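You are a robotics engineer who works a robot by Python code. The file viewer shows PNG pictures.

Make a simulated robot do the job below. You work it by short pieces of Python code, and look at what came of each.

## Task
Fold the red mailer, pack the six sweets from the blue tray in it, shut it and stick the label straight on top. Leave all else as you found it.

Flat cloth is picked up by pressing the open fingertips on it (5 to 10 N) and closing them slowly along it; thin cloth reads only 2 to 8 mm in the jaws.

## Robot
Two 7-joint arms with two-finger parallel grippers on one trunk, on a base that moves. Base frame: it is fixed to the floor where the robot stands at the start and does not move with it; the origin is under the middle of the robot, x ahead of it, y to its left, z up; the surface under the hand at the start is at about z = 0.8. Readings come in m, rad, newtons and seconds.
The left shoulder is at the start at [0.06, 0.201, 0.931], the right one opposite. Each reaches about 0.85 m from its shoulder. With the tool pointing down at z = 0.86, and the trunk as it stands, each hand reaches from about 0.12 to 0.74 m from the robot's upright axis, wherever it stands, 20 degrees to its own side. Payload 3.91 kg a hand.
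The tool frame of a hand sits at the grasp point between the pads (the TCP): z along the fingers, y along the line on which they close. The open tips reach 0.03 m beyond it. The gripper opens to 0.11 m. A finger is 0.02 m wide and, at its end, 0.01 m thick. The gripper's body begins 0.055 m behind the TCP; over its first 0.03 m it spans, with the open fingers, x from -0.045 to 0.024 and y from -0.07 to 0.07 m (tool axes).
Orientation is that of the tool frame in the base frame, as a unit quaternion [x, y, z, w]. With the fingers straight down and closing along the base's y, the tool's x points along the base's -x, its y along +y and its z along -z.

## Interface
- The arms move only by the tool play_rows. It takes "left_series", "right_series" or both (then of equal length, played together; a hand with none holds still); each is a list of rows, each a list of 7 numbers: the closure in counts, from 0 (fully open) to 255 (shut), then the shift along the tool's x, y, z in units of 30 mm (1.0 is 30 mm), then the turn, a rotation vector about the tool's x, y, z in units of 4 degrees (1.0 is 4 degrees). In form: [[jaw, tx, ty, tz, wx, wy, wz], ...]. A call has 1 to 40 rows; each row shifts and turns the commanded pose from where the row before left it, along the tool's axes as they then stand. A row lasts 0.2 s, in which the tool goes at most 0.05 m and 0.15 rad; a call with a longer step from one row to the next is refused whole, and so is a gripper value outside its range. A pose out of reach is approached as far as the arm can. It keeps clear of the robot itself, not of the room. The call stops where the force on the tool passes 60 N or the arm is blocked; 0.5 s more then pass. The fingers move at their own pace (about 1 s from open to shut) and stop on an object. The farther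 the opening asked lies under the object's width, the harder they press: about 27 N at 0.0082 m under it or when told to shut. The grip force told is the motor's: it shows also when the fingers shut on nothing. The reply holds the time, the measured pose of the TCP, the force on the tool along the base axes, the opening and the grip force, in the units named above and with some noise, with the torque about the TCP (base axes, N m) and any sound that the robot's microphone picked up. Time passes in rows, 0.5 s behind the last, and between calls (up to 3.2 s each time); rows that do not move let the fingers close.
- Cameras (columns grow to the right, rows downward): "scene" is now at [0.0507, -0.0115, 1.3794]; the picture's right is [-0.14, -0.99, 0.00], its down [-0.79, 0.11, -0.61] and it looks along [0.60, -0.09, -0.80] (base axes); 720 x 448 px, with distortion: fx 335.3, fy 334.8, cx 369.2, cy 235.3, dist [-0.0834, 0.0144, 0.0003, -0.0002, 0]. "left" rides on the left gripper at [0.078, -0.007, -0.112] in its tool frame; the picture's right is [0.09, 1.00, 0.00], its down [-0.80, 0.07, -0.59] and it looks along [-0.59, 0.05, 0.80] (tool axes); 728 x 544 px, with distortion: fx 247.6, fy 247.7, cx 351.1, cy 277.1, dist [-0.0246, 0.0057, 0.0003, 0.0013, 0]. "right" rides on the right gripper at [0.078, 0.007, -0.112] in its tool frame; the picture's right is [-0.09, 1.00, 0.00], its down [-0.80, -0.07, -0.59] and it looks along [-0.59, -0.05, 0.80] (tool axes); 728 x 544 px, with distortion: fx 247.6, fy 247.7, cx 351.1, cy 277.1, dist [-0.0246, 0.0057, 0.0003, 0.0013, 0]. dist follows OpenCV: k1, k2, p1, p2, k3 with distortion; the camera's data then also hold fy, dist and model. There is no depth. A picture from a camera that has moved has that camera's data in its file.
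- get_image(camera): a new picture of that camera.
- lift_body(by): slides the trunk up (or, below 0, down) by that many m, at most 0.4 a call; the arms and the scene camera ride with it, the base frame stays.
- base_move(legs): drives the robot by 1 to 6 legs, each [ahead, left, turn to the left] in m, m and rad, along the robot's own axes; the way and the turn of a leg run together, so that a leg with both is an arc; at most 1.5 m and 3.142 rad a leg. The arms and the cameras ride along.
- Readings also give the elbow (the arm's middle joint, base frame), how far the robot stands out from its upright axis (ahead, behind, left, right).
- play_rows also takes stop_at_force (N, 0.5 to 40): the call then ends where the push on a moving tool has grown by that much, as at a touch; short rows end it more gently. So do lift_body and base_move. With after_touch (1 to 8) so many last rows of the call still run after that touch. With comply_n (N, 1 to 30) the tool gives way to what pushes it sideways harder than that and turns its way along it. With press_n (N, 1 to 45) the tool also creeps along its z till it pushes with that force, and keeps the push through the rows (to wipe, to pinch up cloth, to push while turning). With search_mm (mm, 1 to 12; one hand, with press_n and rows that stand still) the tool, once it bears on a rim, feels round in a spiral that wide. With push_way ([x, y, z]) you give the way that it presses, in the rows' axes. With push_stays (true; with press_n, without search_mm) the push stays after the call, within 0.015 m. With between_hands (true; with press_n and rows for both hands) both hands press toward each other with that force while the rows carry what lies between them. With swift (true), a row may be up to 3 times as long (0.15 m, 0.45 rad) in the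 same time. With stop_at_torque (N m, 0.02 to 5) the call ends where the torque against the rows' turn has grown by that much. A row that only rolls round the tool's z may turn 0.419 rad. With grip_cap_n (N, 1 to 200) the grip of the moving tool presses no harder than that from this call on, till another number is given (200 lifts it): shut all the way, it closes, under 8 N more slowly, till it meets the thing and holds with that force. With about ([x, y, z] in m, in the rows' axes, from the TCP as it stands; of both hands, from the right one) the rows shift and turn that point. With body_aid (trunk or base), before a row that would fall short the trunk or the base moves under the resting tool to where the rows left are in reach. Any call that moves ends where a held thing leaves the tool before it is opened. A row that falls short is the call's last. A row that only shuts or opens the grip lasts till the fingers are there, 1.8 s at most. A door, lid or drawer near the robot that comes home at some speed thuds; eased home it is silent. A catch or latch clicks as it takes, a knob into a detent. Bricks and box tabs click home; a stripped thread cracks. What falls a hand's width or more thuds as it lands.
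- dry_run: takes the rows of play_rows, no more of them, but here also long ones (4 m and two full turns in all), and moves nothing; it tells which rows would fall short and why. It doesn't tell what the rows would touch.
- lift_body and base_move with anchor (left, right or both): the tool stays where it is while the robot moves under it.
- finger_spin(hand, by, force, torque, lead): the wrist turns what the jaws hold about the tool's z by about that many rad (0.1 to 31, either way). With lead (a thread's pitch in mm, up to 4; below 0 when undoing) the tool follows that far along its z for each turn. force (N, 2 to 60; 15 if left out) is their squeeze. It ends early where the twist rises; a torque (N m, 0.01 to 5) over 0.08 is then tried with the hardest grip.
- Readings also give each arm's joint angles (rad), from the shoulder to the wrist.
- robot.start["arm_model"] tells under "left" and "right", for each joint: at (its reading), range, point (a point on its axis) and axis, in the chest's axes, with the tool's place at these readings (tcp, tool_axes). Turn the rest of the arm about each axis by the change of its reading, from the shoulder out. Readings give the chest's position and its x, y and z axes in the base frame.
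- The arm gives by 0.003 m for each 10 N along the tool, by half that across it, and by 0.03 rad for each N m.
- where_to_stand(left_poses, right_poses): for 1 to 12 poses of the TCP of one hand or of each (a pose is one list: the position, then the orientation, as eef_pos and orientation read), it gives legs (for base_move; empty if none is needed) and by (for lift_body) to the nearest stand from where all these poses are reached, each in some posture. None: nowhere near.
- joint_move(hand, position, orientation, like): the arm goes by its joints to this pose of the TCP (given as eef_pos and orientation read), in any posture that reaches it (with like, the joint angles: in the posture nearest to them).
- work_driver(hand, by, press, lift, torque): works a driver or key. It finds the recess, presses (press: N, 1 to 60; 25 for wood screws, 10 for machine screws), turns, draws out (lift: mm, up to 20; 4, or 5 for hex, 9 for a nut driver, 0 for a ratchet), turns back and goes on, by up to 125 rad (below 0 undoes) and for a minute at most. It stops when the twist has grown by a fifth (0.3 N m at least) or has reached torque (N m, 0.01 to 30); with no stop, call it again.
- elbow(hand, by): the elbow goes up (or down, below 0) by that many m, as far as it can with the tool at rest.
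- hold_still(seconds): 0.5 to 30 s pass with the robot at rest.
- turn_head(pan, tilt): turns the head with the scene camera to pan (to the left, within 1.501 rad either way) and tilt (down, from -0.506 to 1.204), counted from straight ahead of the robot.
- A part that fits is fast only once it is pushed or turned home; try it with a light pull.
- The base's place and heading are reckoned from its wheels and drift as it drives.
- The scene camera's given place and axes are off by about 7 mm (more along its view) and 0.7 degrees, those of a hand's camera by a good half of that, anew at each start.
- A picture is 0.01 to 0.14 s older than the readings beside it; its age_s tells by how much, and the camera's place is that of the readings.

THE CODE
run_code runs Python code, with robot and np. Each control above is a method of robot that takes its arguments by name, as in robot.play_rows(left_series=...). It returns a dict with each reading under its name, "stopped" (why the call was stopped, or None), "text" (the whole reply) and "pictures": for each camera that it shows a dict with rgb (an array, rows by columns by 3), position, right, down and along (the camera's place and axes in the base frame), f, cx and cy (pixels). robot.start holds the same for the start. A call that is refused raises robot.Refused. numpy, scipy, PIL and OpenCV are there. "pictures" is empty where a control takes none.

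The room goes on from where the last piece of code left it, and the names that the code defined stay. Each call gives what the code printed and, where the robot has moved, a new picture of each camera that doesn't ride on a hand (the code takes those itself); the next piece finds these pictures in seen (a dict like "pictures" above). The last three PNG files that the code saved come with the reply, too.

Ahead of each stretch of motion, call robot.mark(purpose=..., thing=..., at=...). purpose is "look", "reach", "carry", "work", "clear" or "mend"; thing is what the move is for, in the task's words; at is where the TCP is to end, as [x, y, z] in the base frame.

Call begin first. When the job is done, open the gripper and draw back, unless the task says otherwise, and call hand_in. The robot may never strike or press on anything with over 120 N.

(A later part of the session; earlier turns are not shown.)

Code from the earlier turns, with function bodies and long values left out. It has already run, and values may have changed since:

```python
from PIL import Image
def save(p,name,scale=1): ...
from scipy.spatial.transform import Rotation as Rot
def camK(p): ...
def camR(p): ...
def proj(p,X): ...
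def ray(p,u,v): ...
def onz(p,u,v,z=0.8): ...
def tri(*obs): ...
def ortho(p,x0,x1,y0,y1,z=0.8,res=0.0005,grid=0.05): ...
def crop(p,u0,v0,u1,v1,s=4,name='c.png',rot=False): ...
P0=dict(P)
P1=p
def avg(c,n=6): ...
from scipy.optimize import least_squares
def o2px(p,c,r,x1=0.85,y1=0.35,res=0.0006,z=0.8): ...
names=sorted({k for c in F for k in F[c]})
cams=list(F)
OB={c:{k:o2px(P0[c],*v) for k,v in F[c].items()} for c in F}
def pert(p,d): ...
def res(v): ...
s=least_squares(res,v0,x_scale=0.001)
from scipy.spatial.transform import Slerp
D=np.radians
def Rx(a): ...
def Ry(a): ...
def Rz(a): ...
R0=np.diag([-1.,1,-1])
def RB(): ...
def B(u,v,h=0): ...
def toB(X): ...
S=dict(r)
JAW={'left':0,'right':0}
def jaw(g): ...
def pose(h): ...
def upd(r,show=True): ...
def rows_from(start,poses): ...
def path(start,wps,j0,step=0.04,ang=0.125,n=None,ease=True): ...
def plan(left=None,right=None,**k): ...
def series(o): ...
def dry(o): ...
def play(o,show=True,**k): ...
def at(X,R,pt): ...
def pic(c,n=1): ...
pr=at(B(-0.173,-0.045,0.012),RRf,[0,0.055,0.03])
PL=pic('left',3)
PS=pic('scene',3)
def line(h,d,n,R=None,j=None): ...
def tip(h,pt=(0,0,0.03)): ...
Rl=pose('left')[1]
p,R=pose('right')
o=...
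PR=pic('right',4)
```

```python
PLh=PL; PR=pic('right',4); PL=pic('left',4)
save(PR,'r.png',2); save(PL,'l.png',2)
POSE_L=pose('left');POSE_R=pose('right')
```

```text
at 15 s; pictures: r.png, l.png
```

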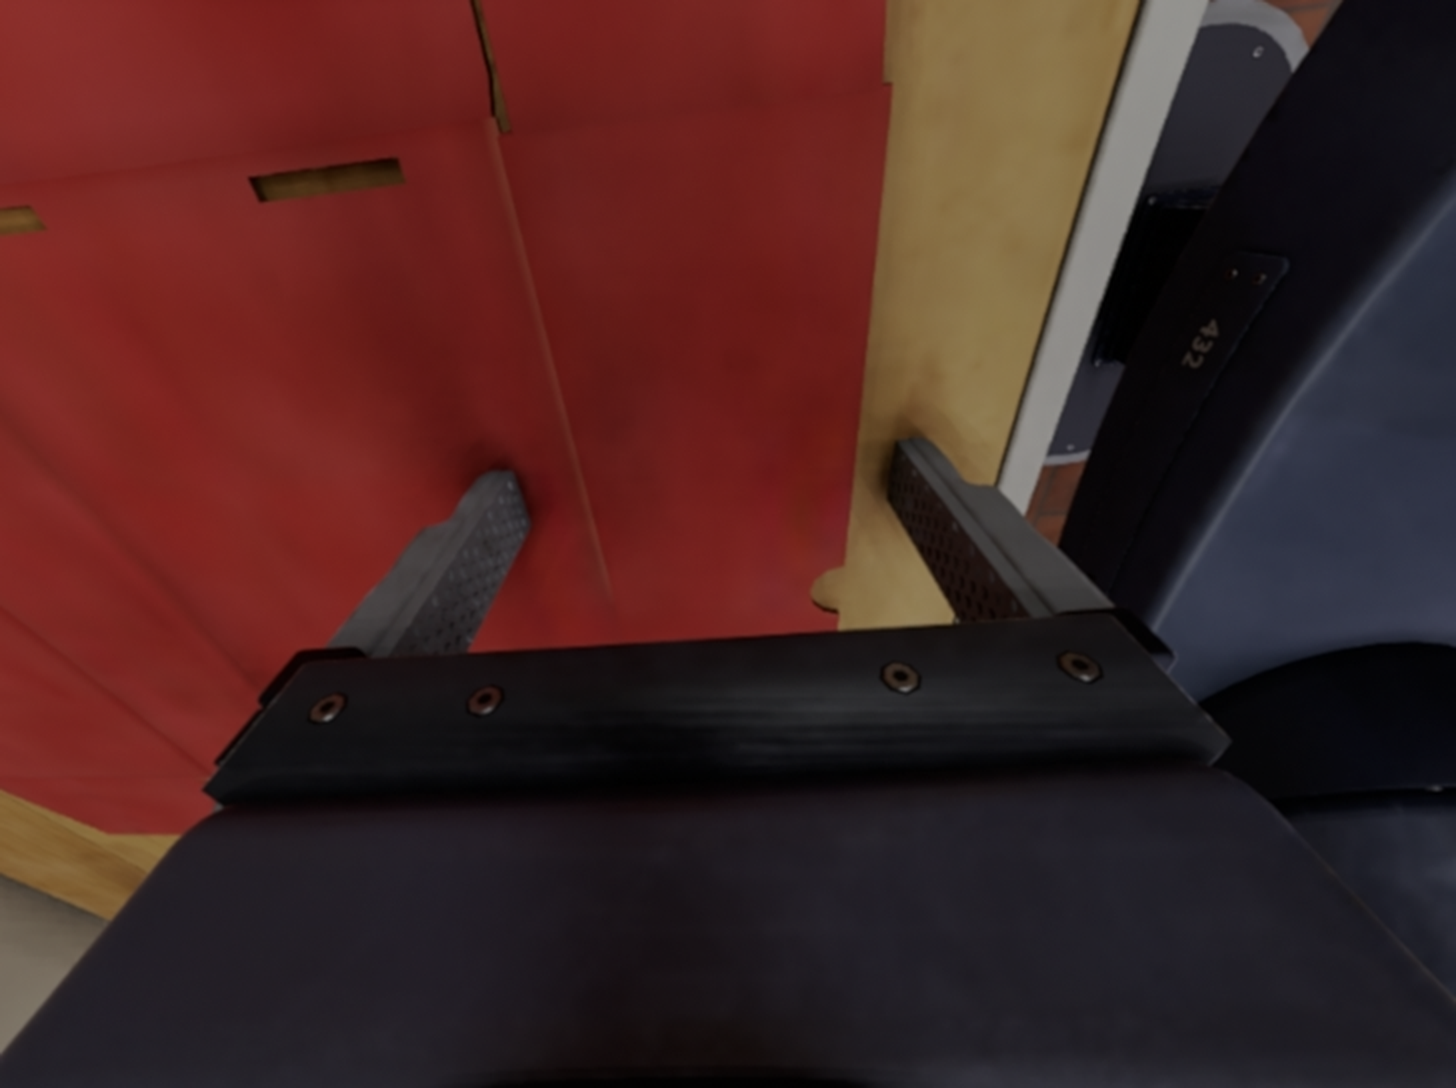

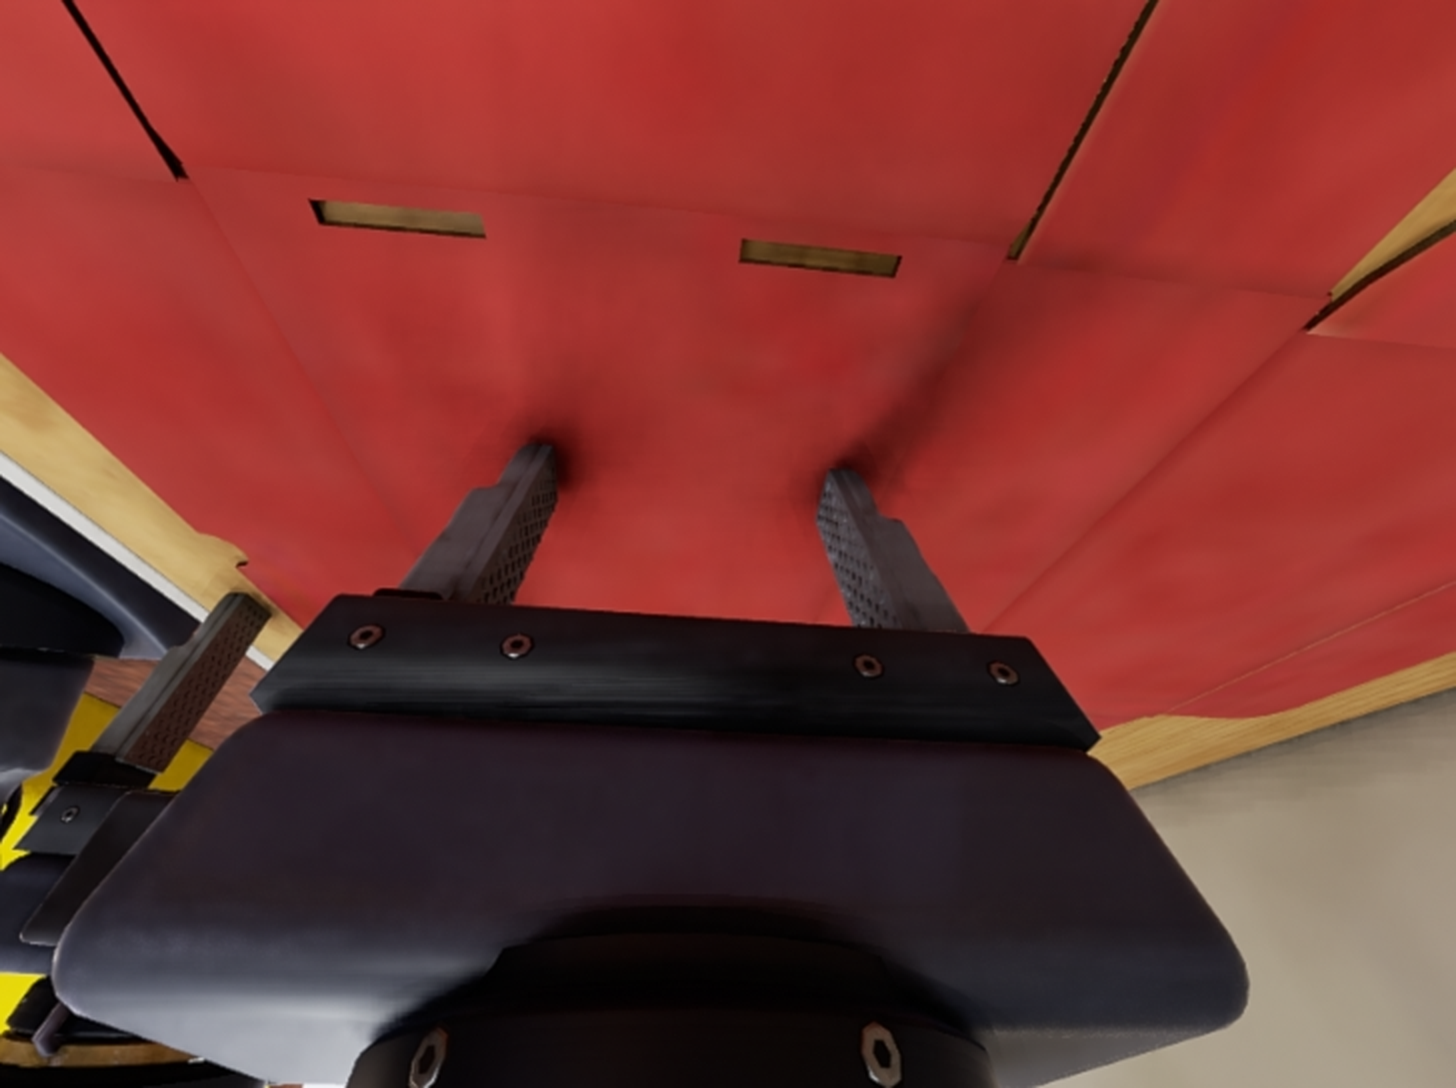

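```python
h2=lambda u,v:np.array([u/2-.5,v/2-.5])
views=[(c,P0[c],OB[c]) for c in cams]
views.append(('left',PL,dict(LN0=h2(314,211.5),LN1=h2(484,225),LF0=h2(740,251),LF1=h2(899,267))))
views.append(('left',PLh,dict(LN0=h2(345.5,184.5),LN1=h2(502.5,196),LF0=h2(738,222),LF1=h2(885.5,237))))
views.append(('right',PR,dict(RN1=h2(254,190),RN0=h2(402,170),RF0=h2(41,218),fwr=h2(892,84),notch=h2(811,591))))
fing=[('right',PR,POSE_R,[((.01,.055,.03),h2(897,441)),((-.01,.055,.03),h2(888,499)),((.01,-.055,.03),h2(513,472)),((-.01,-.055,.03),h2(530,524))]),
      ('left',PL,POSE_L,[((.01,-.0425,.03),h2(553,446)),((-.01,-.0425,.03),h2(557,500)),((.01,.0425,.03),h2(830,469)),((-.01,.0425,.03),h2(817,520))])]
def res(v):
    out=[];X=dict(zip(names,np.c_[v[18:].reshape(-1,2),np.full(len(names),0.803)]))
    dd={c:v[6*i:6*i+6] for i,c in enumerate(cams)}
    for c,d in dd.items():
        s=1 if c=='scene' else .55; out+=list(d[:3]/(0.004*s))+list(d[3:]/(0.007*s))
    for c,p,ob in views:
        q=pert(p,dd[c])
        for k,u in ob.items(): out+=list((proj(q,X[k])[0]-u)/0.5)
    for c,p,(t,R),ob in fing:
        q=pert(p,dd[c])
        for x,u in ob: out+=list((proj(q,t+R@x)[0]-u)/0.7)
    return out
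v0=np.r_[np.zeros(18),s.x[19:].reshape(-1,3)[:,:2].ravel()]
s2=least_squares(res,v0,x_scale=0.001)
print(s2.cost,len(s2.fun));print(s2.x[:18].reshape(3,6).round(4)); print(s2.fun[-16:].round(1))
X=dict(zip(names,s2.x[18:].reshape(-1,2)))
CAL={c:s2.x[6*i:6*i+6] for i,c in enumerate(cams)}
Lm=np.mean([X[k] for k in names if k[0]=='L'],0);Rm=np.mean([X[k] for k in names if k[0]=='R'],0)
BOX=dict(c=np.r_[(Lm+Rm)/2,0.8],yaw=np.degrees(np.arctan2(-(Lm-Rm)[0],(Lm-Rm)[1])));print(BOX)
for k in names: print(k,toB(np.r_[X[k],0.803]).round(4))
def pic(c,n=3): return pert(avg(c,n),CAL[c])
def orthoB(p,u0,u1,v0,v1,h=0.003,res=0.0005,grid=0.05):
    q=dict(p); q['position']=toB(p['position'])
    for k in ('right','down','along'): q[k]=RB().T@p[k]
    return ortho(q,u0,u1,v0,v1,z=h,res=res,grid=grid)
Image.fromarray(orthoB(pert(P1,CAL['scene']),-0.2,0.45,-0.33,0.33)).save('o.png')
Image.fromarray(orthoB(pert(PL,CAL['left']),-0.2,0.22,-0.02,0.22,res=0.0003,grid=0.02)).save('o2.png')
Image.fromarray(orthoB(pert(P0['left'],CAL['left']),-0.2,0.2,-0.33,0.33)).save('o3.png')
```

```text
119.83304642211259 166
[[ 0.0044  0.0043  0.002  -0.0024  0.0003 -0.0004]
 [-0.0012 -0.0004  0.0109  0.0007 -0.0031 -0.0029]
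 [ 0.0037  0.0035  0.0136  0.0079 -0.0045  0.0005]]
[-5.5 -2.6 -5.1 -0.7  0.8 -2.   2.5  0.9  1.2 -0.5  2.2  1.5 -0.2 -1.1
 -1.   1. ]
{'c': array([ 0.49520923, -0.03753207,  0.8       ]), 'yaw': np.float64(-1.958481680410864)}
LF0 [0.0277 0.1269 0.003 ]
LF1 [0.0634 0.1269 0.003 ]
LN0 [-0.0636  0.1271  0.003 ]
LN1 [-0.0276  0.1274  0.003 ]
RF0 [ 0.0277 -0.127   0.003 ]
RF1 [ 0.0634 -0.1273  0.003 ]
RN0 [-0.0634 -0.1271  0.003 ]
RN1 [-0.0277 -0.1271  0.003 ]
bel [0.148  0.2119 0.003 ]
fel1 [-0.1495  0.2122  0.003 ]
fel2 [-0.1607  0.1873  0.003 ]
fer1 [-0.1489 -0.213   0.003 ]
fer2 [-0.1613 -0.1893  0.003 ]
fwl [-0.1665  0.1311  0.003 ]
fwr [-0.1664 -0.1309  0.003 ]
lif [0.0796 0.2998 0.003 ]
lin [-0.0802  0.2988  0.003 ]
notch [-1.562e-01 -1.000e-04  3.000e-03]
rif [ 0.0797 -0.3011  0.003 ]
rin [-0.0819 -0.3001  0.003 ]
at 15 s; pictures: o.png, o2.png, o3.png
```

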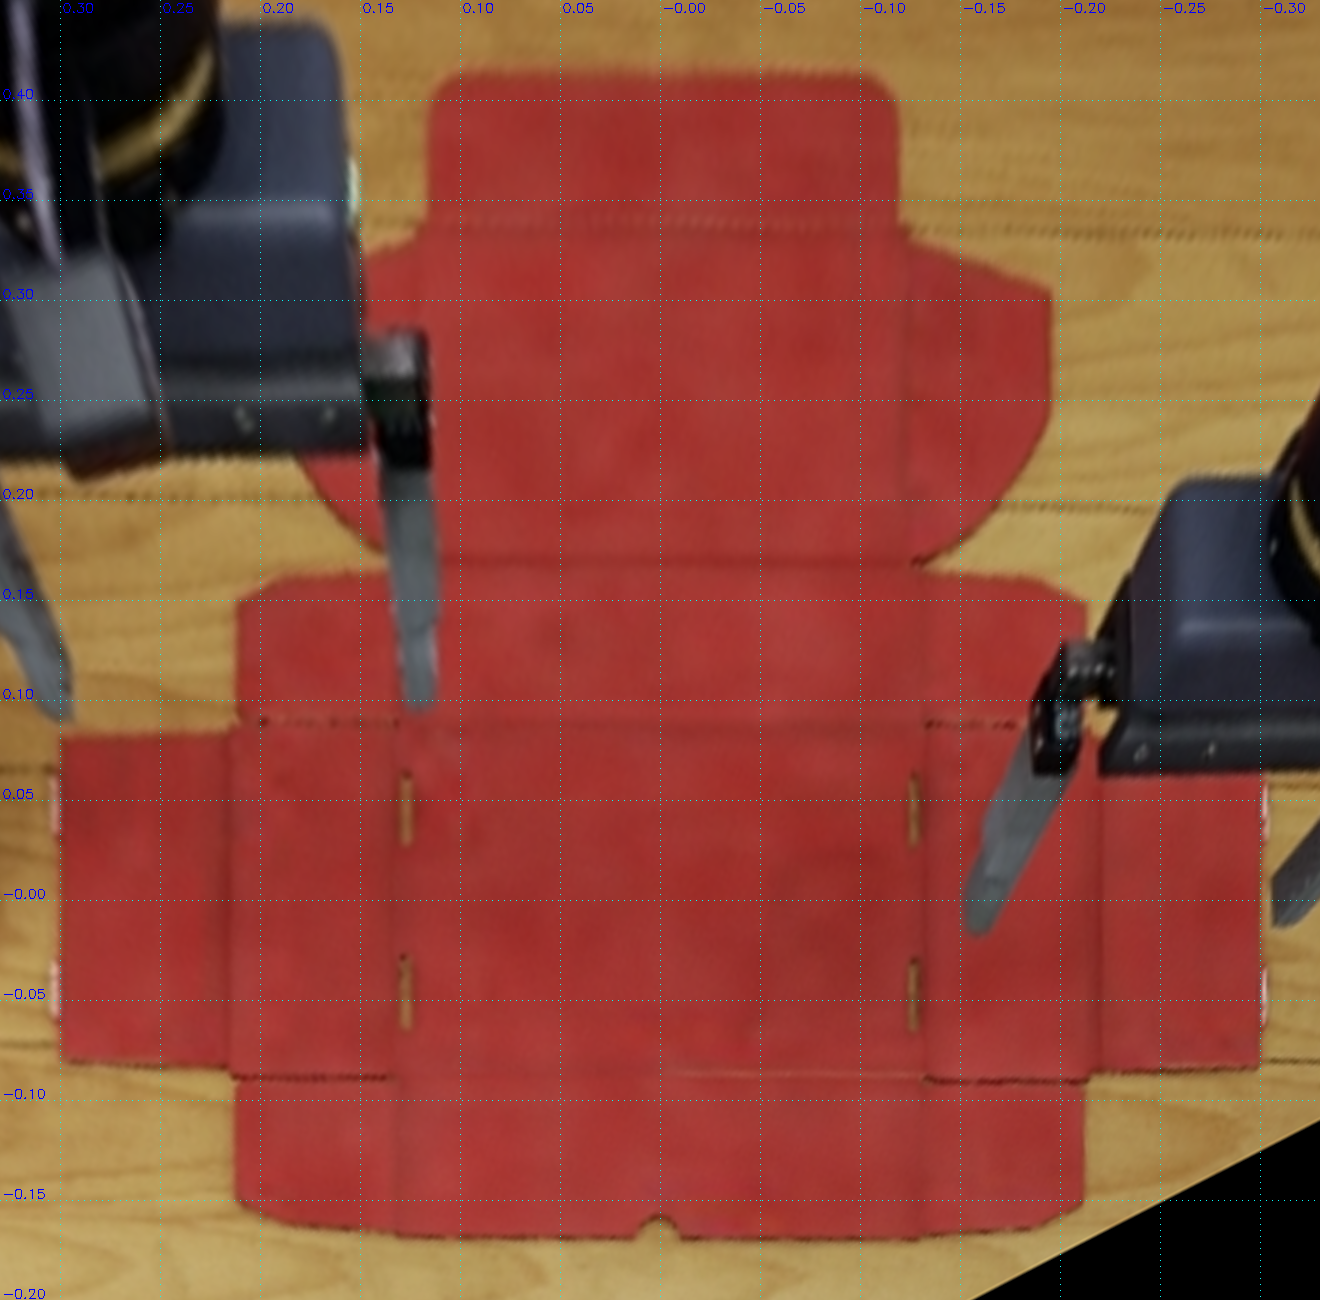

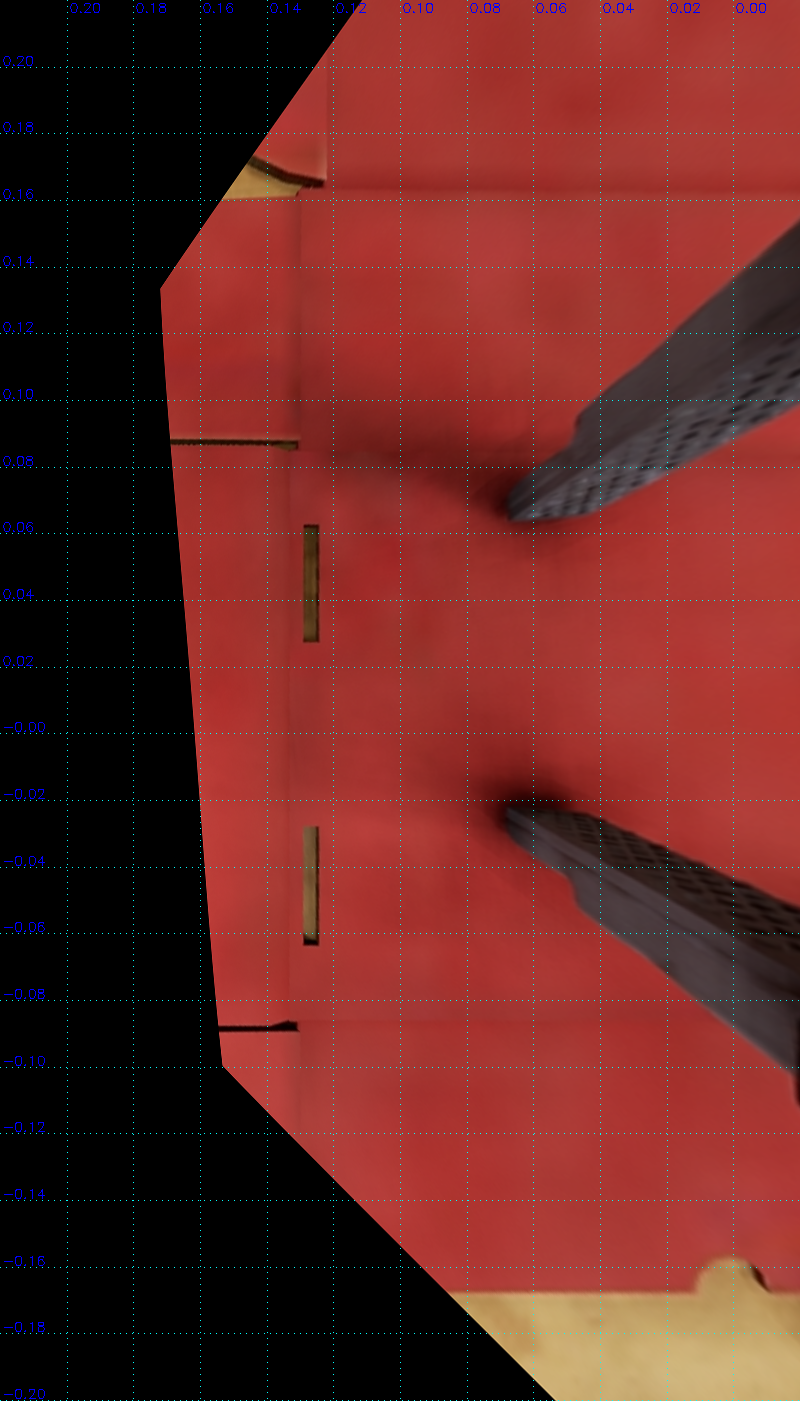

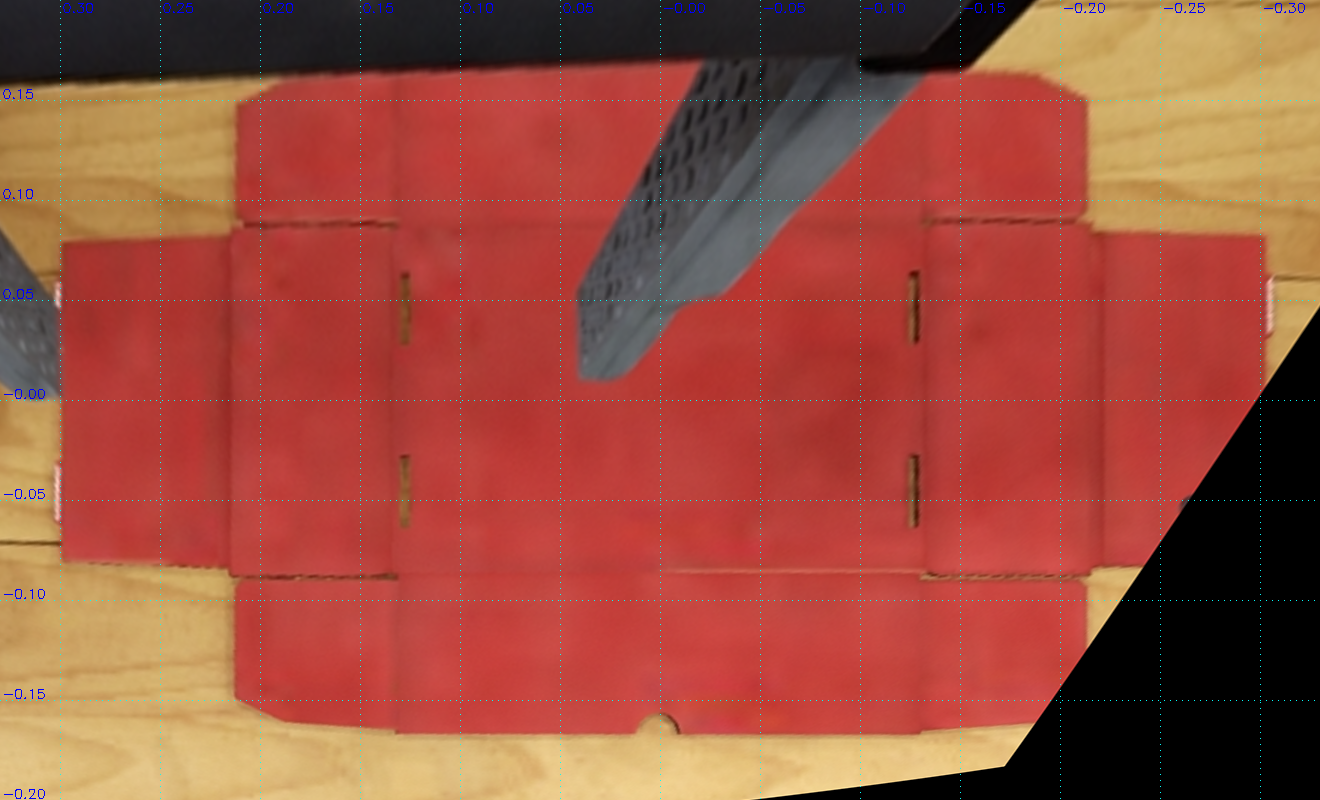

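```python
print(tip('right',(0,0.055,0.03)))
p,R=pose('right')
ds=[0.002,0.004,0.006,0.007]+list(0.007+0.0005*np.arange(1,14))
o={'right':[(p+RB()@[d,0,0.0002],R,0) for d in ds]}
play(o,stop_at_force=4)
print(tip('right',(0,0.055,0.03)))
PR=pic('right',3); crop(PR,380,170,520,310,8,'c1.png')
```

```text
[-1.76158224e-01 -4.52257626e-02 -2.78432678e-05]
t 18.4 stopped: stopped in row 15 (right hand): the force on the tool changed by as much as was asked; the commanded pose now lies on the row's line, as far along as the tool got
  left p [0.5188 0.0282 0.8347] box [0.0213 0.0665 0.0347] z [-0.001 -0.264 -0.965] y [ 1.    -0.002 -0.001] F [-1.6, 0.9, 15.6] T [0.1, 0.05, 0.0] gap 0.0848 0.0
  right p [ 0.3804 -0.0774  0.8338] box [-0.1134 -0.0438  0.0338] z [ 0.041  0.002 -0.999] y [-0.999 -0.    -0.041] F [-0.4, -0.1, -0.7] T [-0.02, -0.01, 0.01] gap 0.1099 0.1
  >> right joints allow a turn about the tool's z of: [5.061, -2.793]
  >> stopped in row 15 (right hand): the force on the tool changed by as much as was asked; the commanded pose now lies on the row's line, as far along as the tool got
[-0.16710455 -0.04371547  0.00157216]
at 18 s; pictures: scene, c1.png
```

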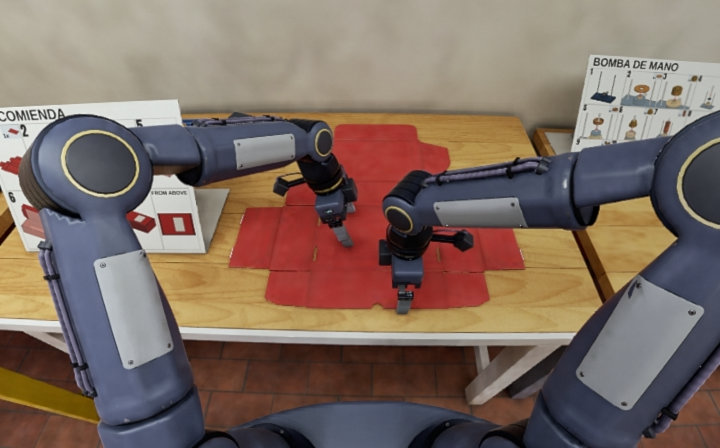

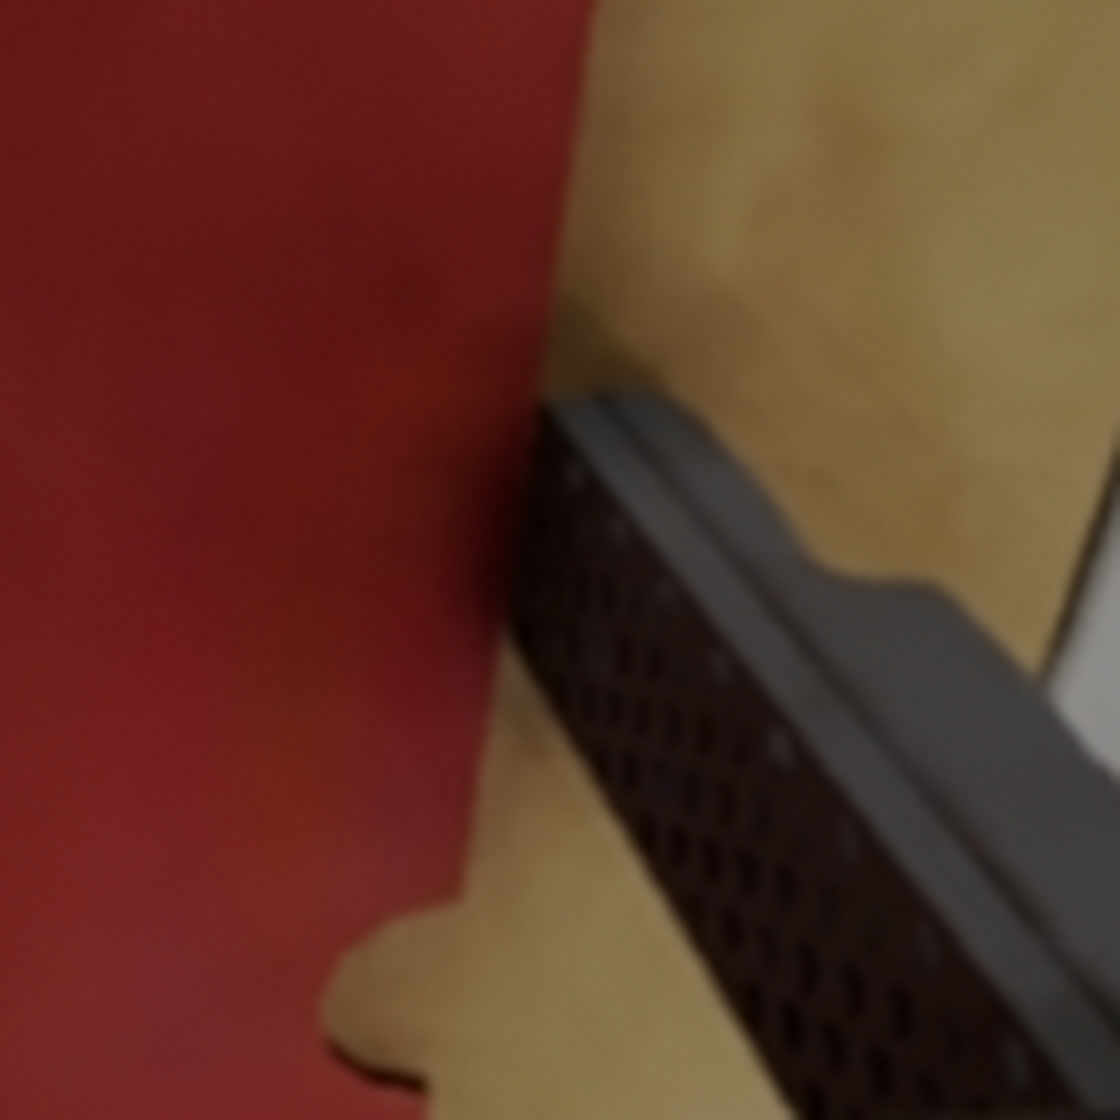

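```python
robot.mark(purpose='work',thing='fold up the front wall of the mailer',at=list(B(-0.075,-0.044,0.10)))
p,R=pose('right')
way=RB()@np.array([np.cos(D(15)),0,-np.sin(D(15))])
p0=p+RB()@[0.0005,0,-0.0015]
play({'right':[(p+[0,0,-0.0015],R,0)]+[(p0,R,0)]*4},press_n=5,push_way=list(R.T@way))
print(tip('right',(0,0.055,0.03)))
```

```text
t 19.5 stopped: None
  left p [0.5188 0.0282 0.8347] box [0.0213 0.0665 0.0347] z [-0.001 -0.264 -0.965] y [ 1.    -0.002 -0.001] F [-1.7, 1.8, 15.2] T [0.07, 0.02, -0.02] gap 0.0848 0.0
  right p [ 0.3804 -0.0763  0.8325] box [-0.1134 -0.0427  0.0325] z [ 0.035  0.002 -0.999] y [-0.999 -0.    -0.035] F [-4.6, -0.1, 2.0] T [0.03, 0.24, 0.03] gap 0.1099 0.1
  >> right joints allow a turn about the tool's z of: [5.061, -2.793]
[-0.1673235  -0.04261945  0.00057643]
at 20 s; pictures: scene
```

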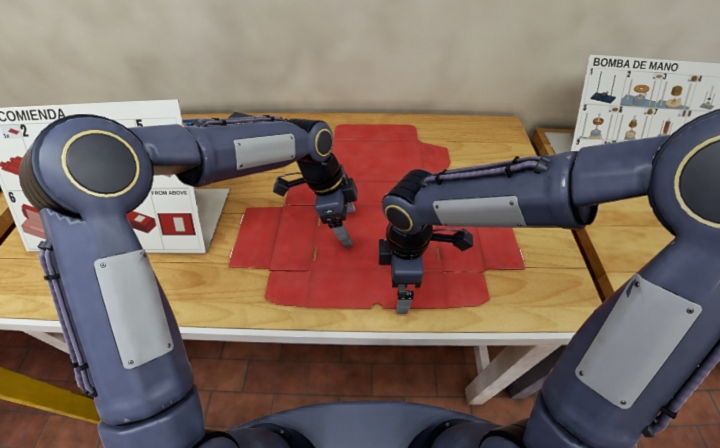

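```python
p,R=pose('right'); pA=p.copy()
def arcpt(th,L=0.0805): return RB()@np.array([L*(1-np.cos(D(th))),0,L*np.sin(D(th))])
ths=[1,2.5,4.5,7,10,13,16,19,22,25]
play({'right':[(pA+arcpt(t),R,0) for t in ths]},press_n=5,push_way=list(R.T@way))
print(tip('right',(0,0.055,0.03)))
PR=pic('right',2); save(PR,'r.png',2)
```

```text
t 22.0 stopped: None
  left p [0.5198 0.0285 0.8345] box [0.0223 0.0668 0.0345] z [ 0.001 -0.262 -0.965] y [ 1.     0.003 -0.   ] F [-0.2, 0.9, 14.4] T [0.05, 0.08, 0.08] gap 0.0849 0.1
  right p [ 0.3967 -0.0786  0.8633] box [-0.097  -0.0444  0.0633] z [ 0.044  0.002 -0.999] y [-0.999 -0.    -0.044] F [0.1, 0.2, 0.9] T [-0.01, 0.01, 0.0] gap 0.1099 0.1
  >> right joints allow a turn about the tool's z of: [5.061, -2.793]
[-0.15068175 -0.04435603  0.03092042]
at 22 s; pictures: scene, r.png
```

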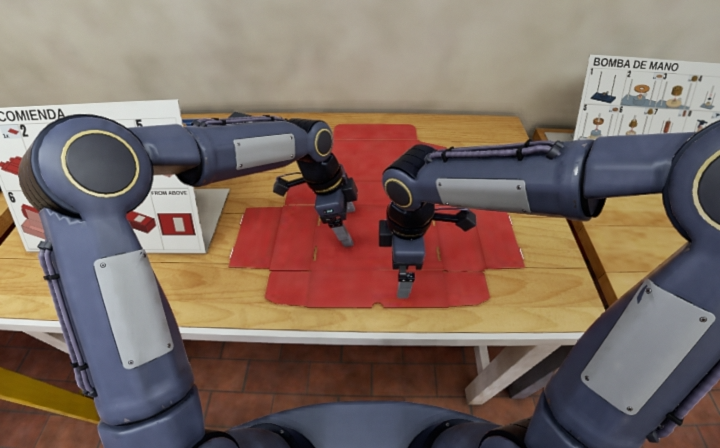

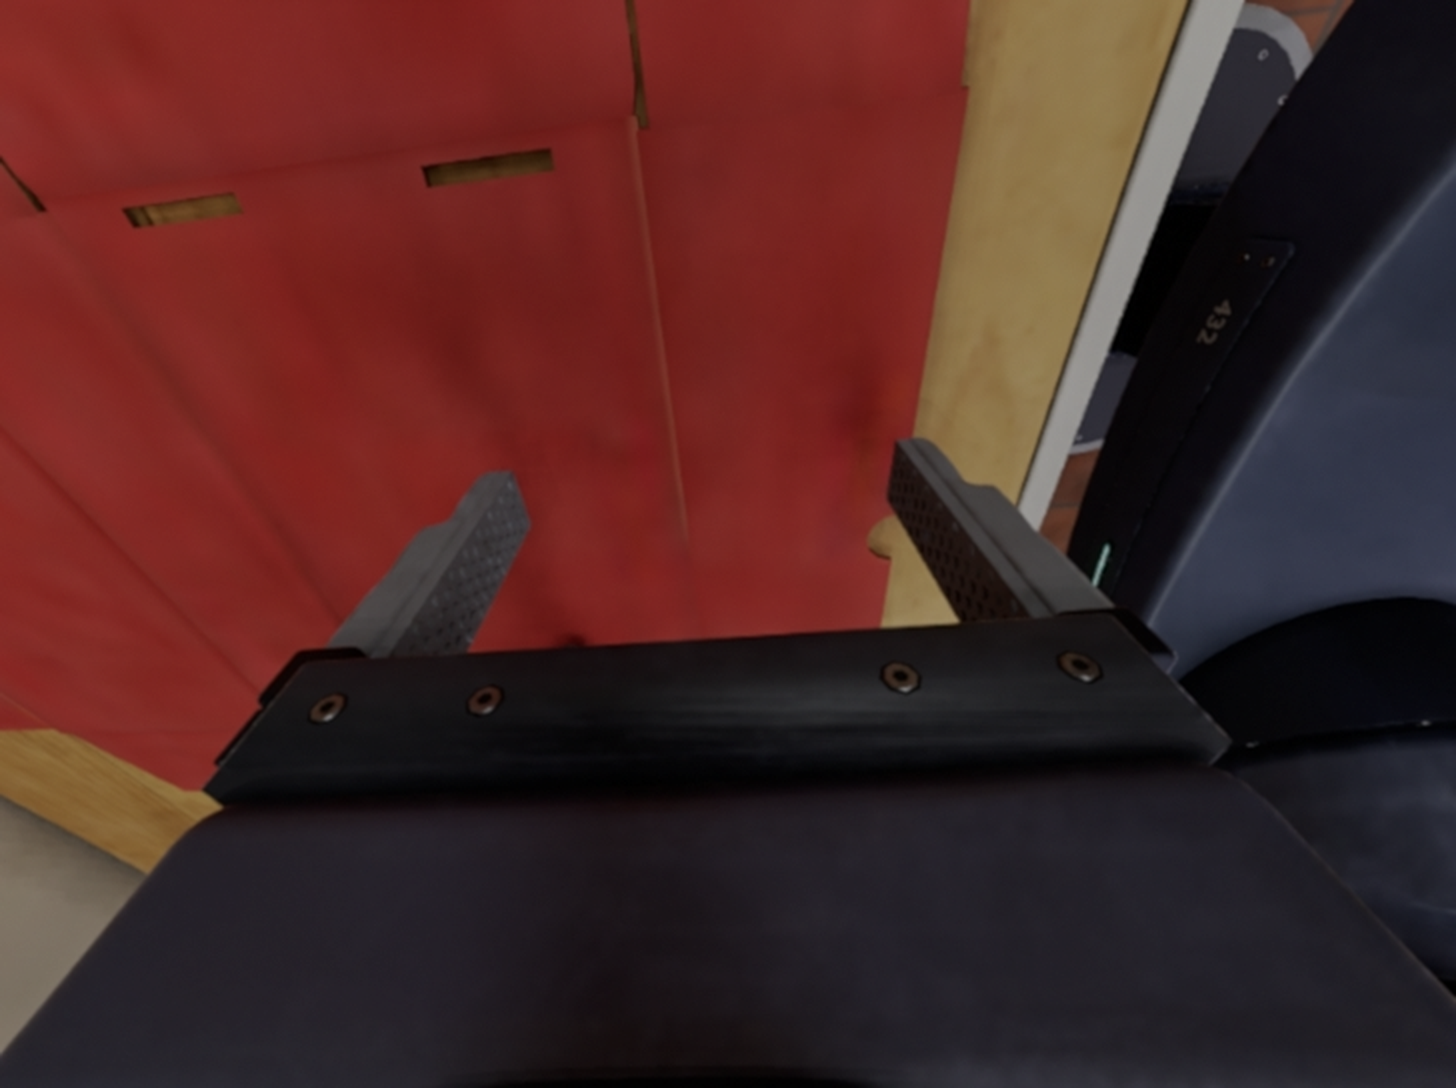

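```python
PL=pic('left',3);PR=pic('right',3);PS=pic('scene',3)
Image.fromarray(orthoB(PR,-0.2,0.1,-0.2,0.1,res=0.0003,grid=0.02)).save('o.png')
Image.fromarray(orthoB(PL,-0.2,0.1,-0.08,0.22,res=0.0003,grid=0.02)).save('o2.png')
crop(PS,220,220,540,330,4,'c.png')
```

```text
at 22 s; pictures: o.png, o2.png, c.png
```

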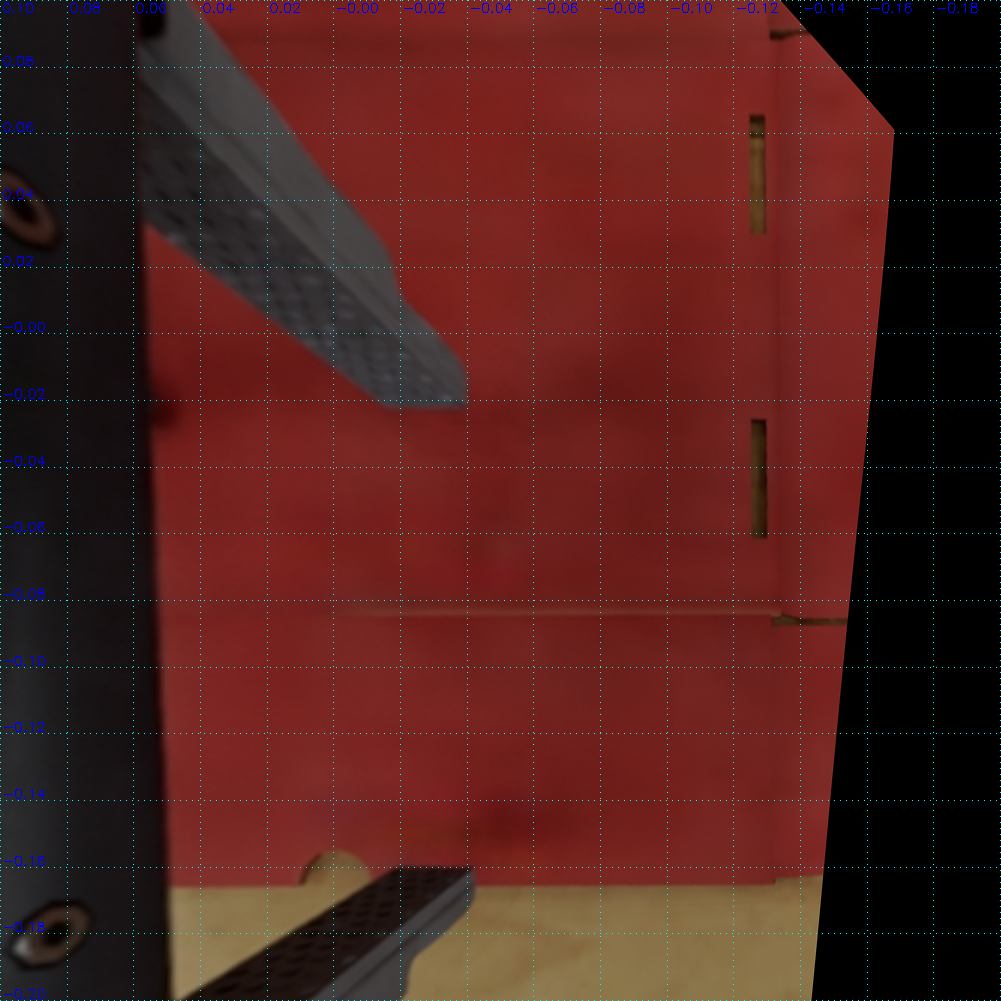

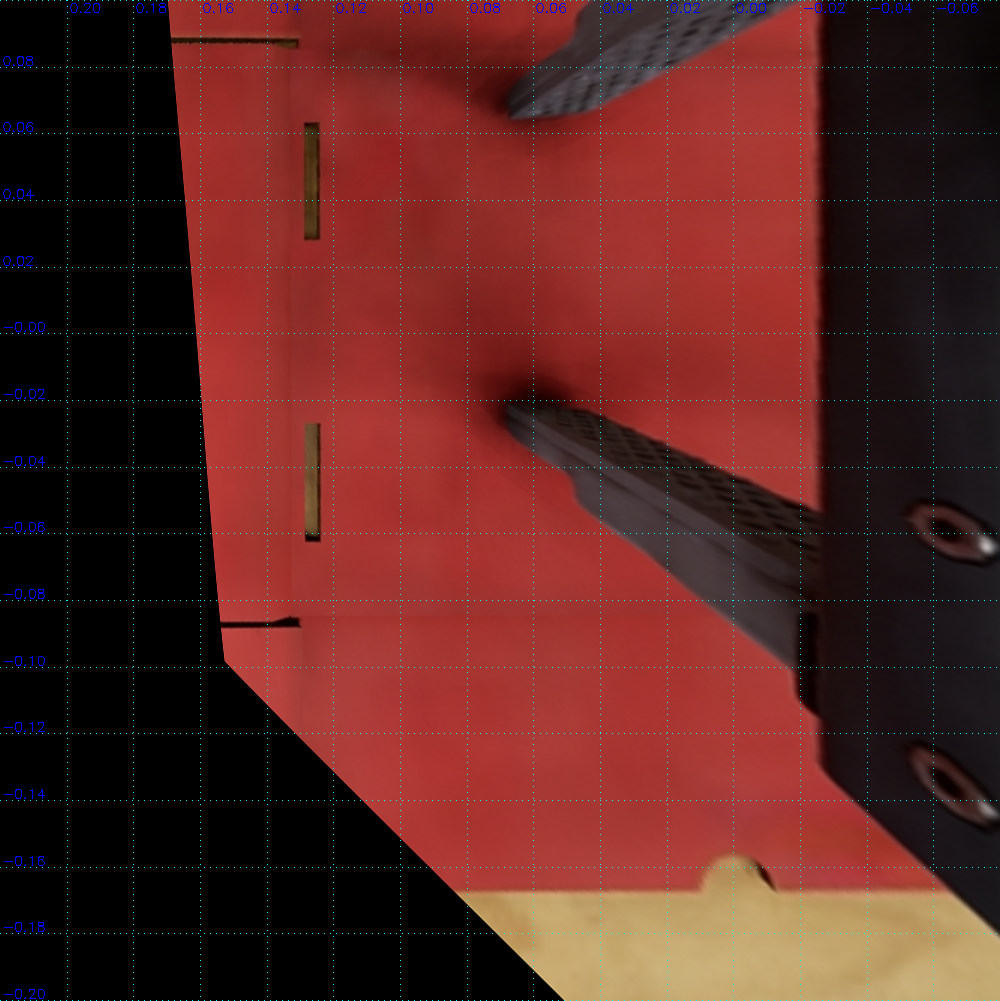

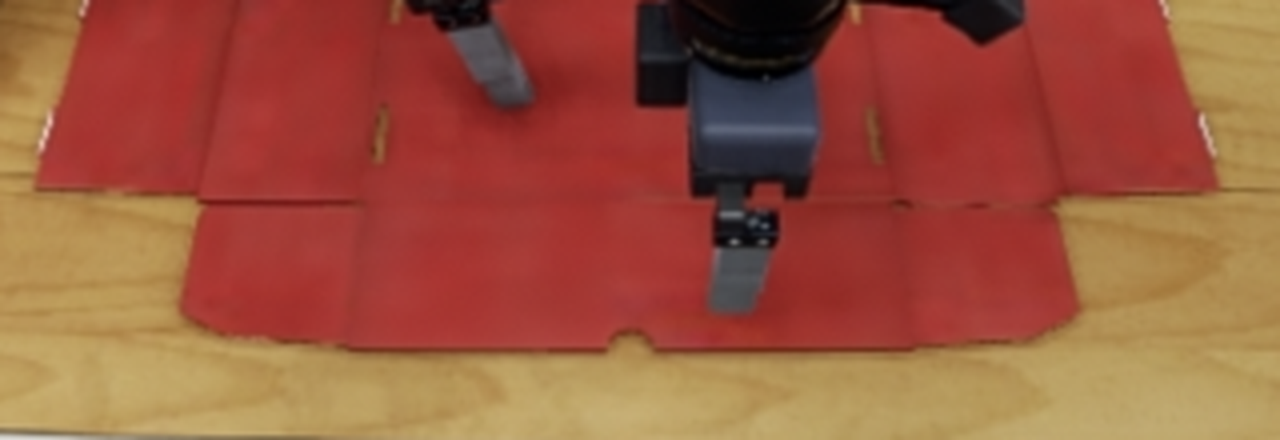

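```python
robot.mark(purpose='mend',thing='front wall edge of the mailer (pad slipped off)',at=list(B(-0.113,-0.03,0.033)))
Rl=pose('left')[1]
play({'left':line('left',[0,0,0],3)},press_n=27,push_stays=True,push_way=list(Rl.T@[0,0,-1.]),show=False)
RRf=RB()@Ry(-3)@Rz(90)@R0
pt=[0,0.055,0.03]
o=plan(right=[(at(B(-0.170,-0.034,0.016),RRf,pt),RRf,0),(at(B(-0.171,-0.03,0.003),RRf,pt),RRf,0)],step=0.015)
play(o,show=False); print(tip('right',pt))
play({'right':line('right',[0,0,-0.006],10)},stop_at_force=2.5); print(tip('right',pt))
```

```text
[-0.16913447 -0.03060201  0.00343892]
t 26.0 stopped: stopped in row 6 (right hand): the force on the tool changed by as much as was asked; the commanded pose now lies on the row's line, as far along as the tool got
  left p [0.5198 0.0285 0.8344] box [0.0223 0.0668 0.0344] z [ 0.001 -0.262 -0.965] y [ 1.     0.003 -0.   ] F [-2.1, 2.1, 28.0] T [0.12, 0.22, 0.12] gap 0.0849 0.0
  right p [ 0.3783 -0.0628  0.8327] box [-0.116  -0.0292  0.0327] z [ 0.049  0.002 -0.999] y [-0.999 -0.002 -0.049] F [0.3, -0.1, 1.3] T [-0.02, 0.07, -0.02] gap 0.1098 0.2
  >> right joints allow a turn about the tool's z of: [5.061, -2.793]
  >> stopped in row 6 (right hand): the force on the tool changed by as much as was asked; the commanded pose now lies on the row's line, as far along as the tool got
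[-1.69425885e-01 -2.92660803e-02  1.57706158e-05]
at 26 s; pictures: scene
```

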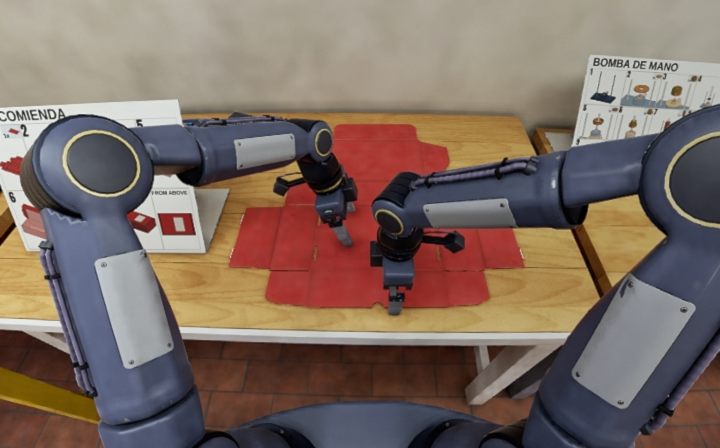

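```python
robot.mark(purpose='work',thing='fold up the front wall of the mailer',at=list(B(-0.075,-0.03,0.10)))
p,R=pose('right')
way=RB()@np.array([np.cos(D(8)),0,-np.sin(D(8))])
q=p+RB()@[0.004,0,-0.0008]
play({'right':[(p+RB()@[0.002,0,-0.0005],R,0)]+[(q,R,0)]*4},press_n=12,push_way=list(R.T@way),show=False)
def FB(h): return RB().T@np.array(S[h+'_contact_force'])
print('seat',tip('right',pt).round(4),FB('right').round(1),FB('left').round(1))
th=0
for tgt in [3,7,12]:
    p,R=pose('right')
    ts=np.linspace(th,tgt,4)[1:]
    f=FB('right'); Fr=-(f[0]*np.cos(D(th))-f[2]*np.sin(D(th)))
    corr=np.clip((12-Fr)*0.00012,-0.001,0.001)*RB()@np.array([np.cos(D(th)),0,-np.sin(D(th))])
    play({'right':[(p+arcpt(t)-arcpt(th)+corr,R,0) for t in ts]},show=False)
    th=tgt; f=FB('right')
    print(th,tip('right',pt).round(4),f.round(1),FB('left').round(1),S['stopped'])
    if f[0]>-3: break
PR=pic('right',2); save(PR,'r.png',2); PL=pic('left',2); crop(PL,0,200,240,400,5,'c.png')
```

```text
seat [-0.1652 -0.0302 -0.    ] [-11.   -0.4   1.9] [ 0.8  2.8 26.3]
3 [-0.1642 -0.03    0.0025] [-8.6 -0.4 -1.2] [ 1.7  1.5 26.6] None
7 [-0.1628 -0.0314  0.0074] [-10.1  -1.1  -0.7] [ 2.4  2.2 27.5] None
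12 [-0.1621 -0.0306  0.015 ] [-11.4  -1.6  -1.3] [ 2.3  2.3 26.3] None
at 30 s; pictures: scene, r.png, c.png
```

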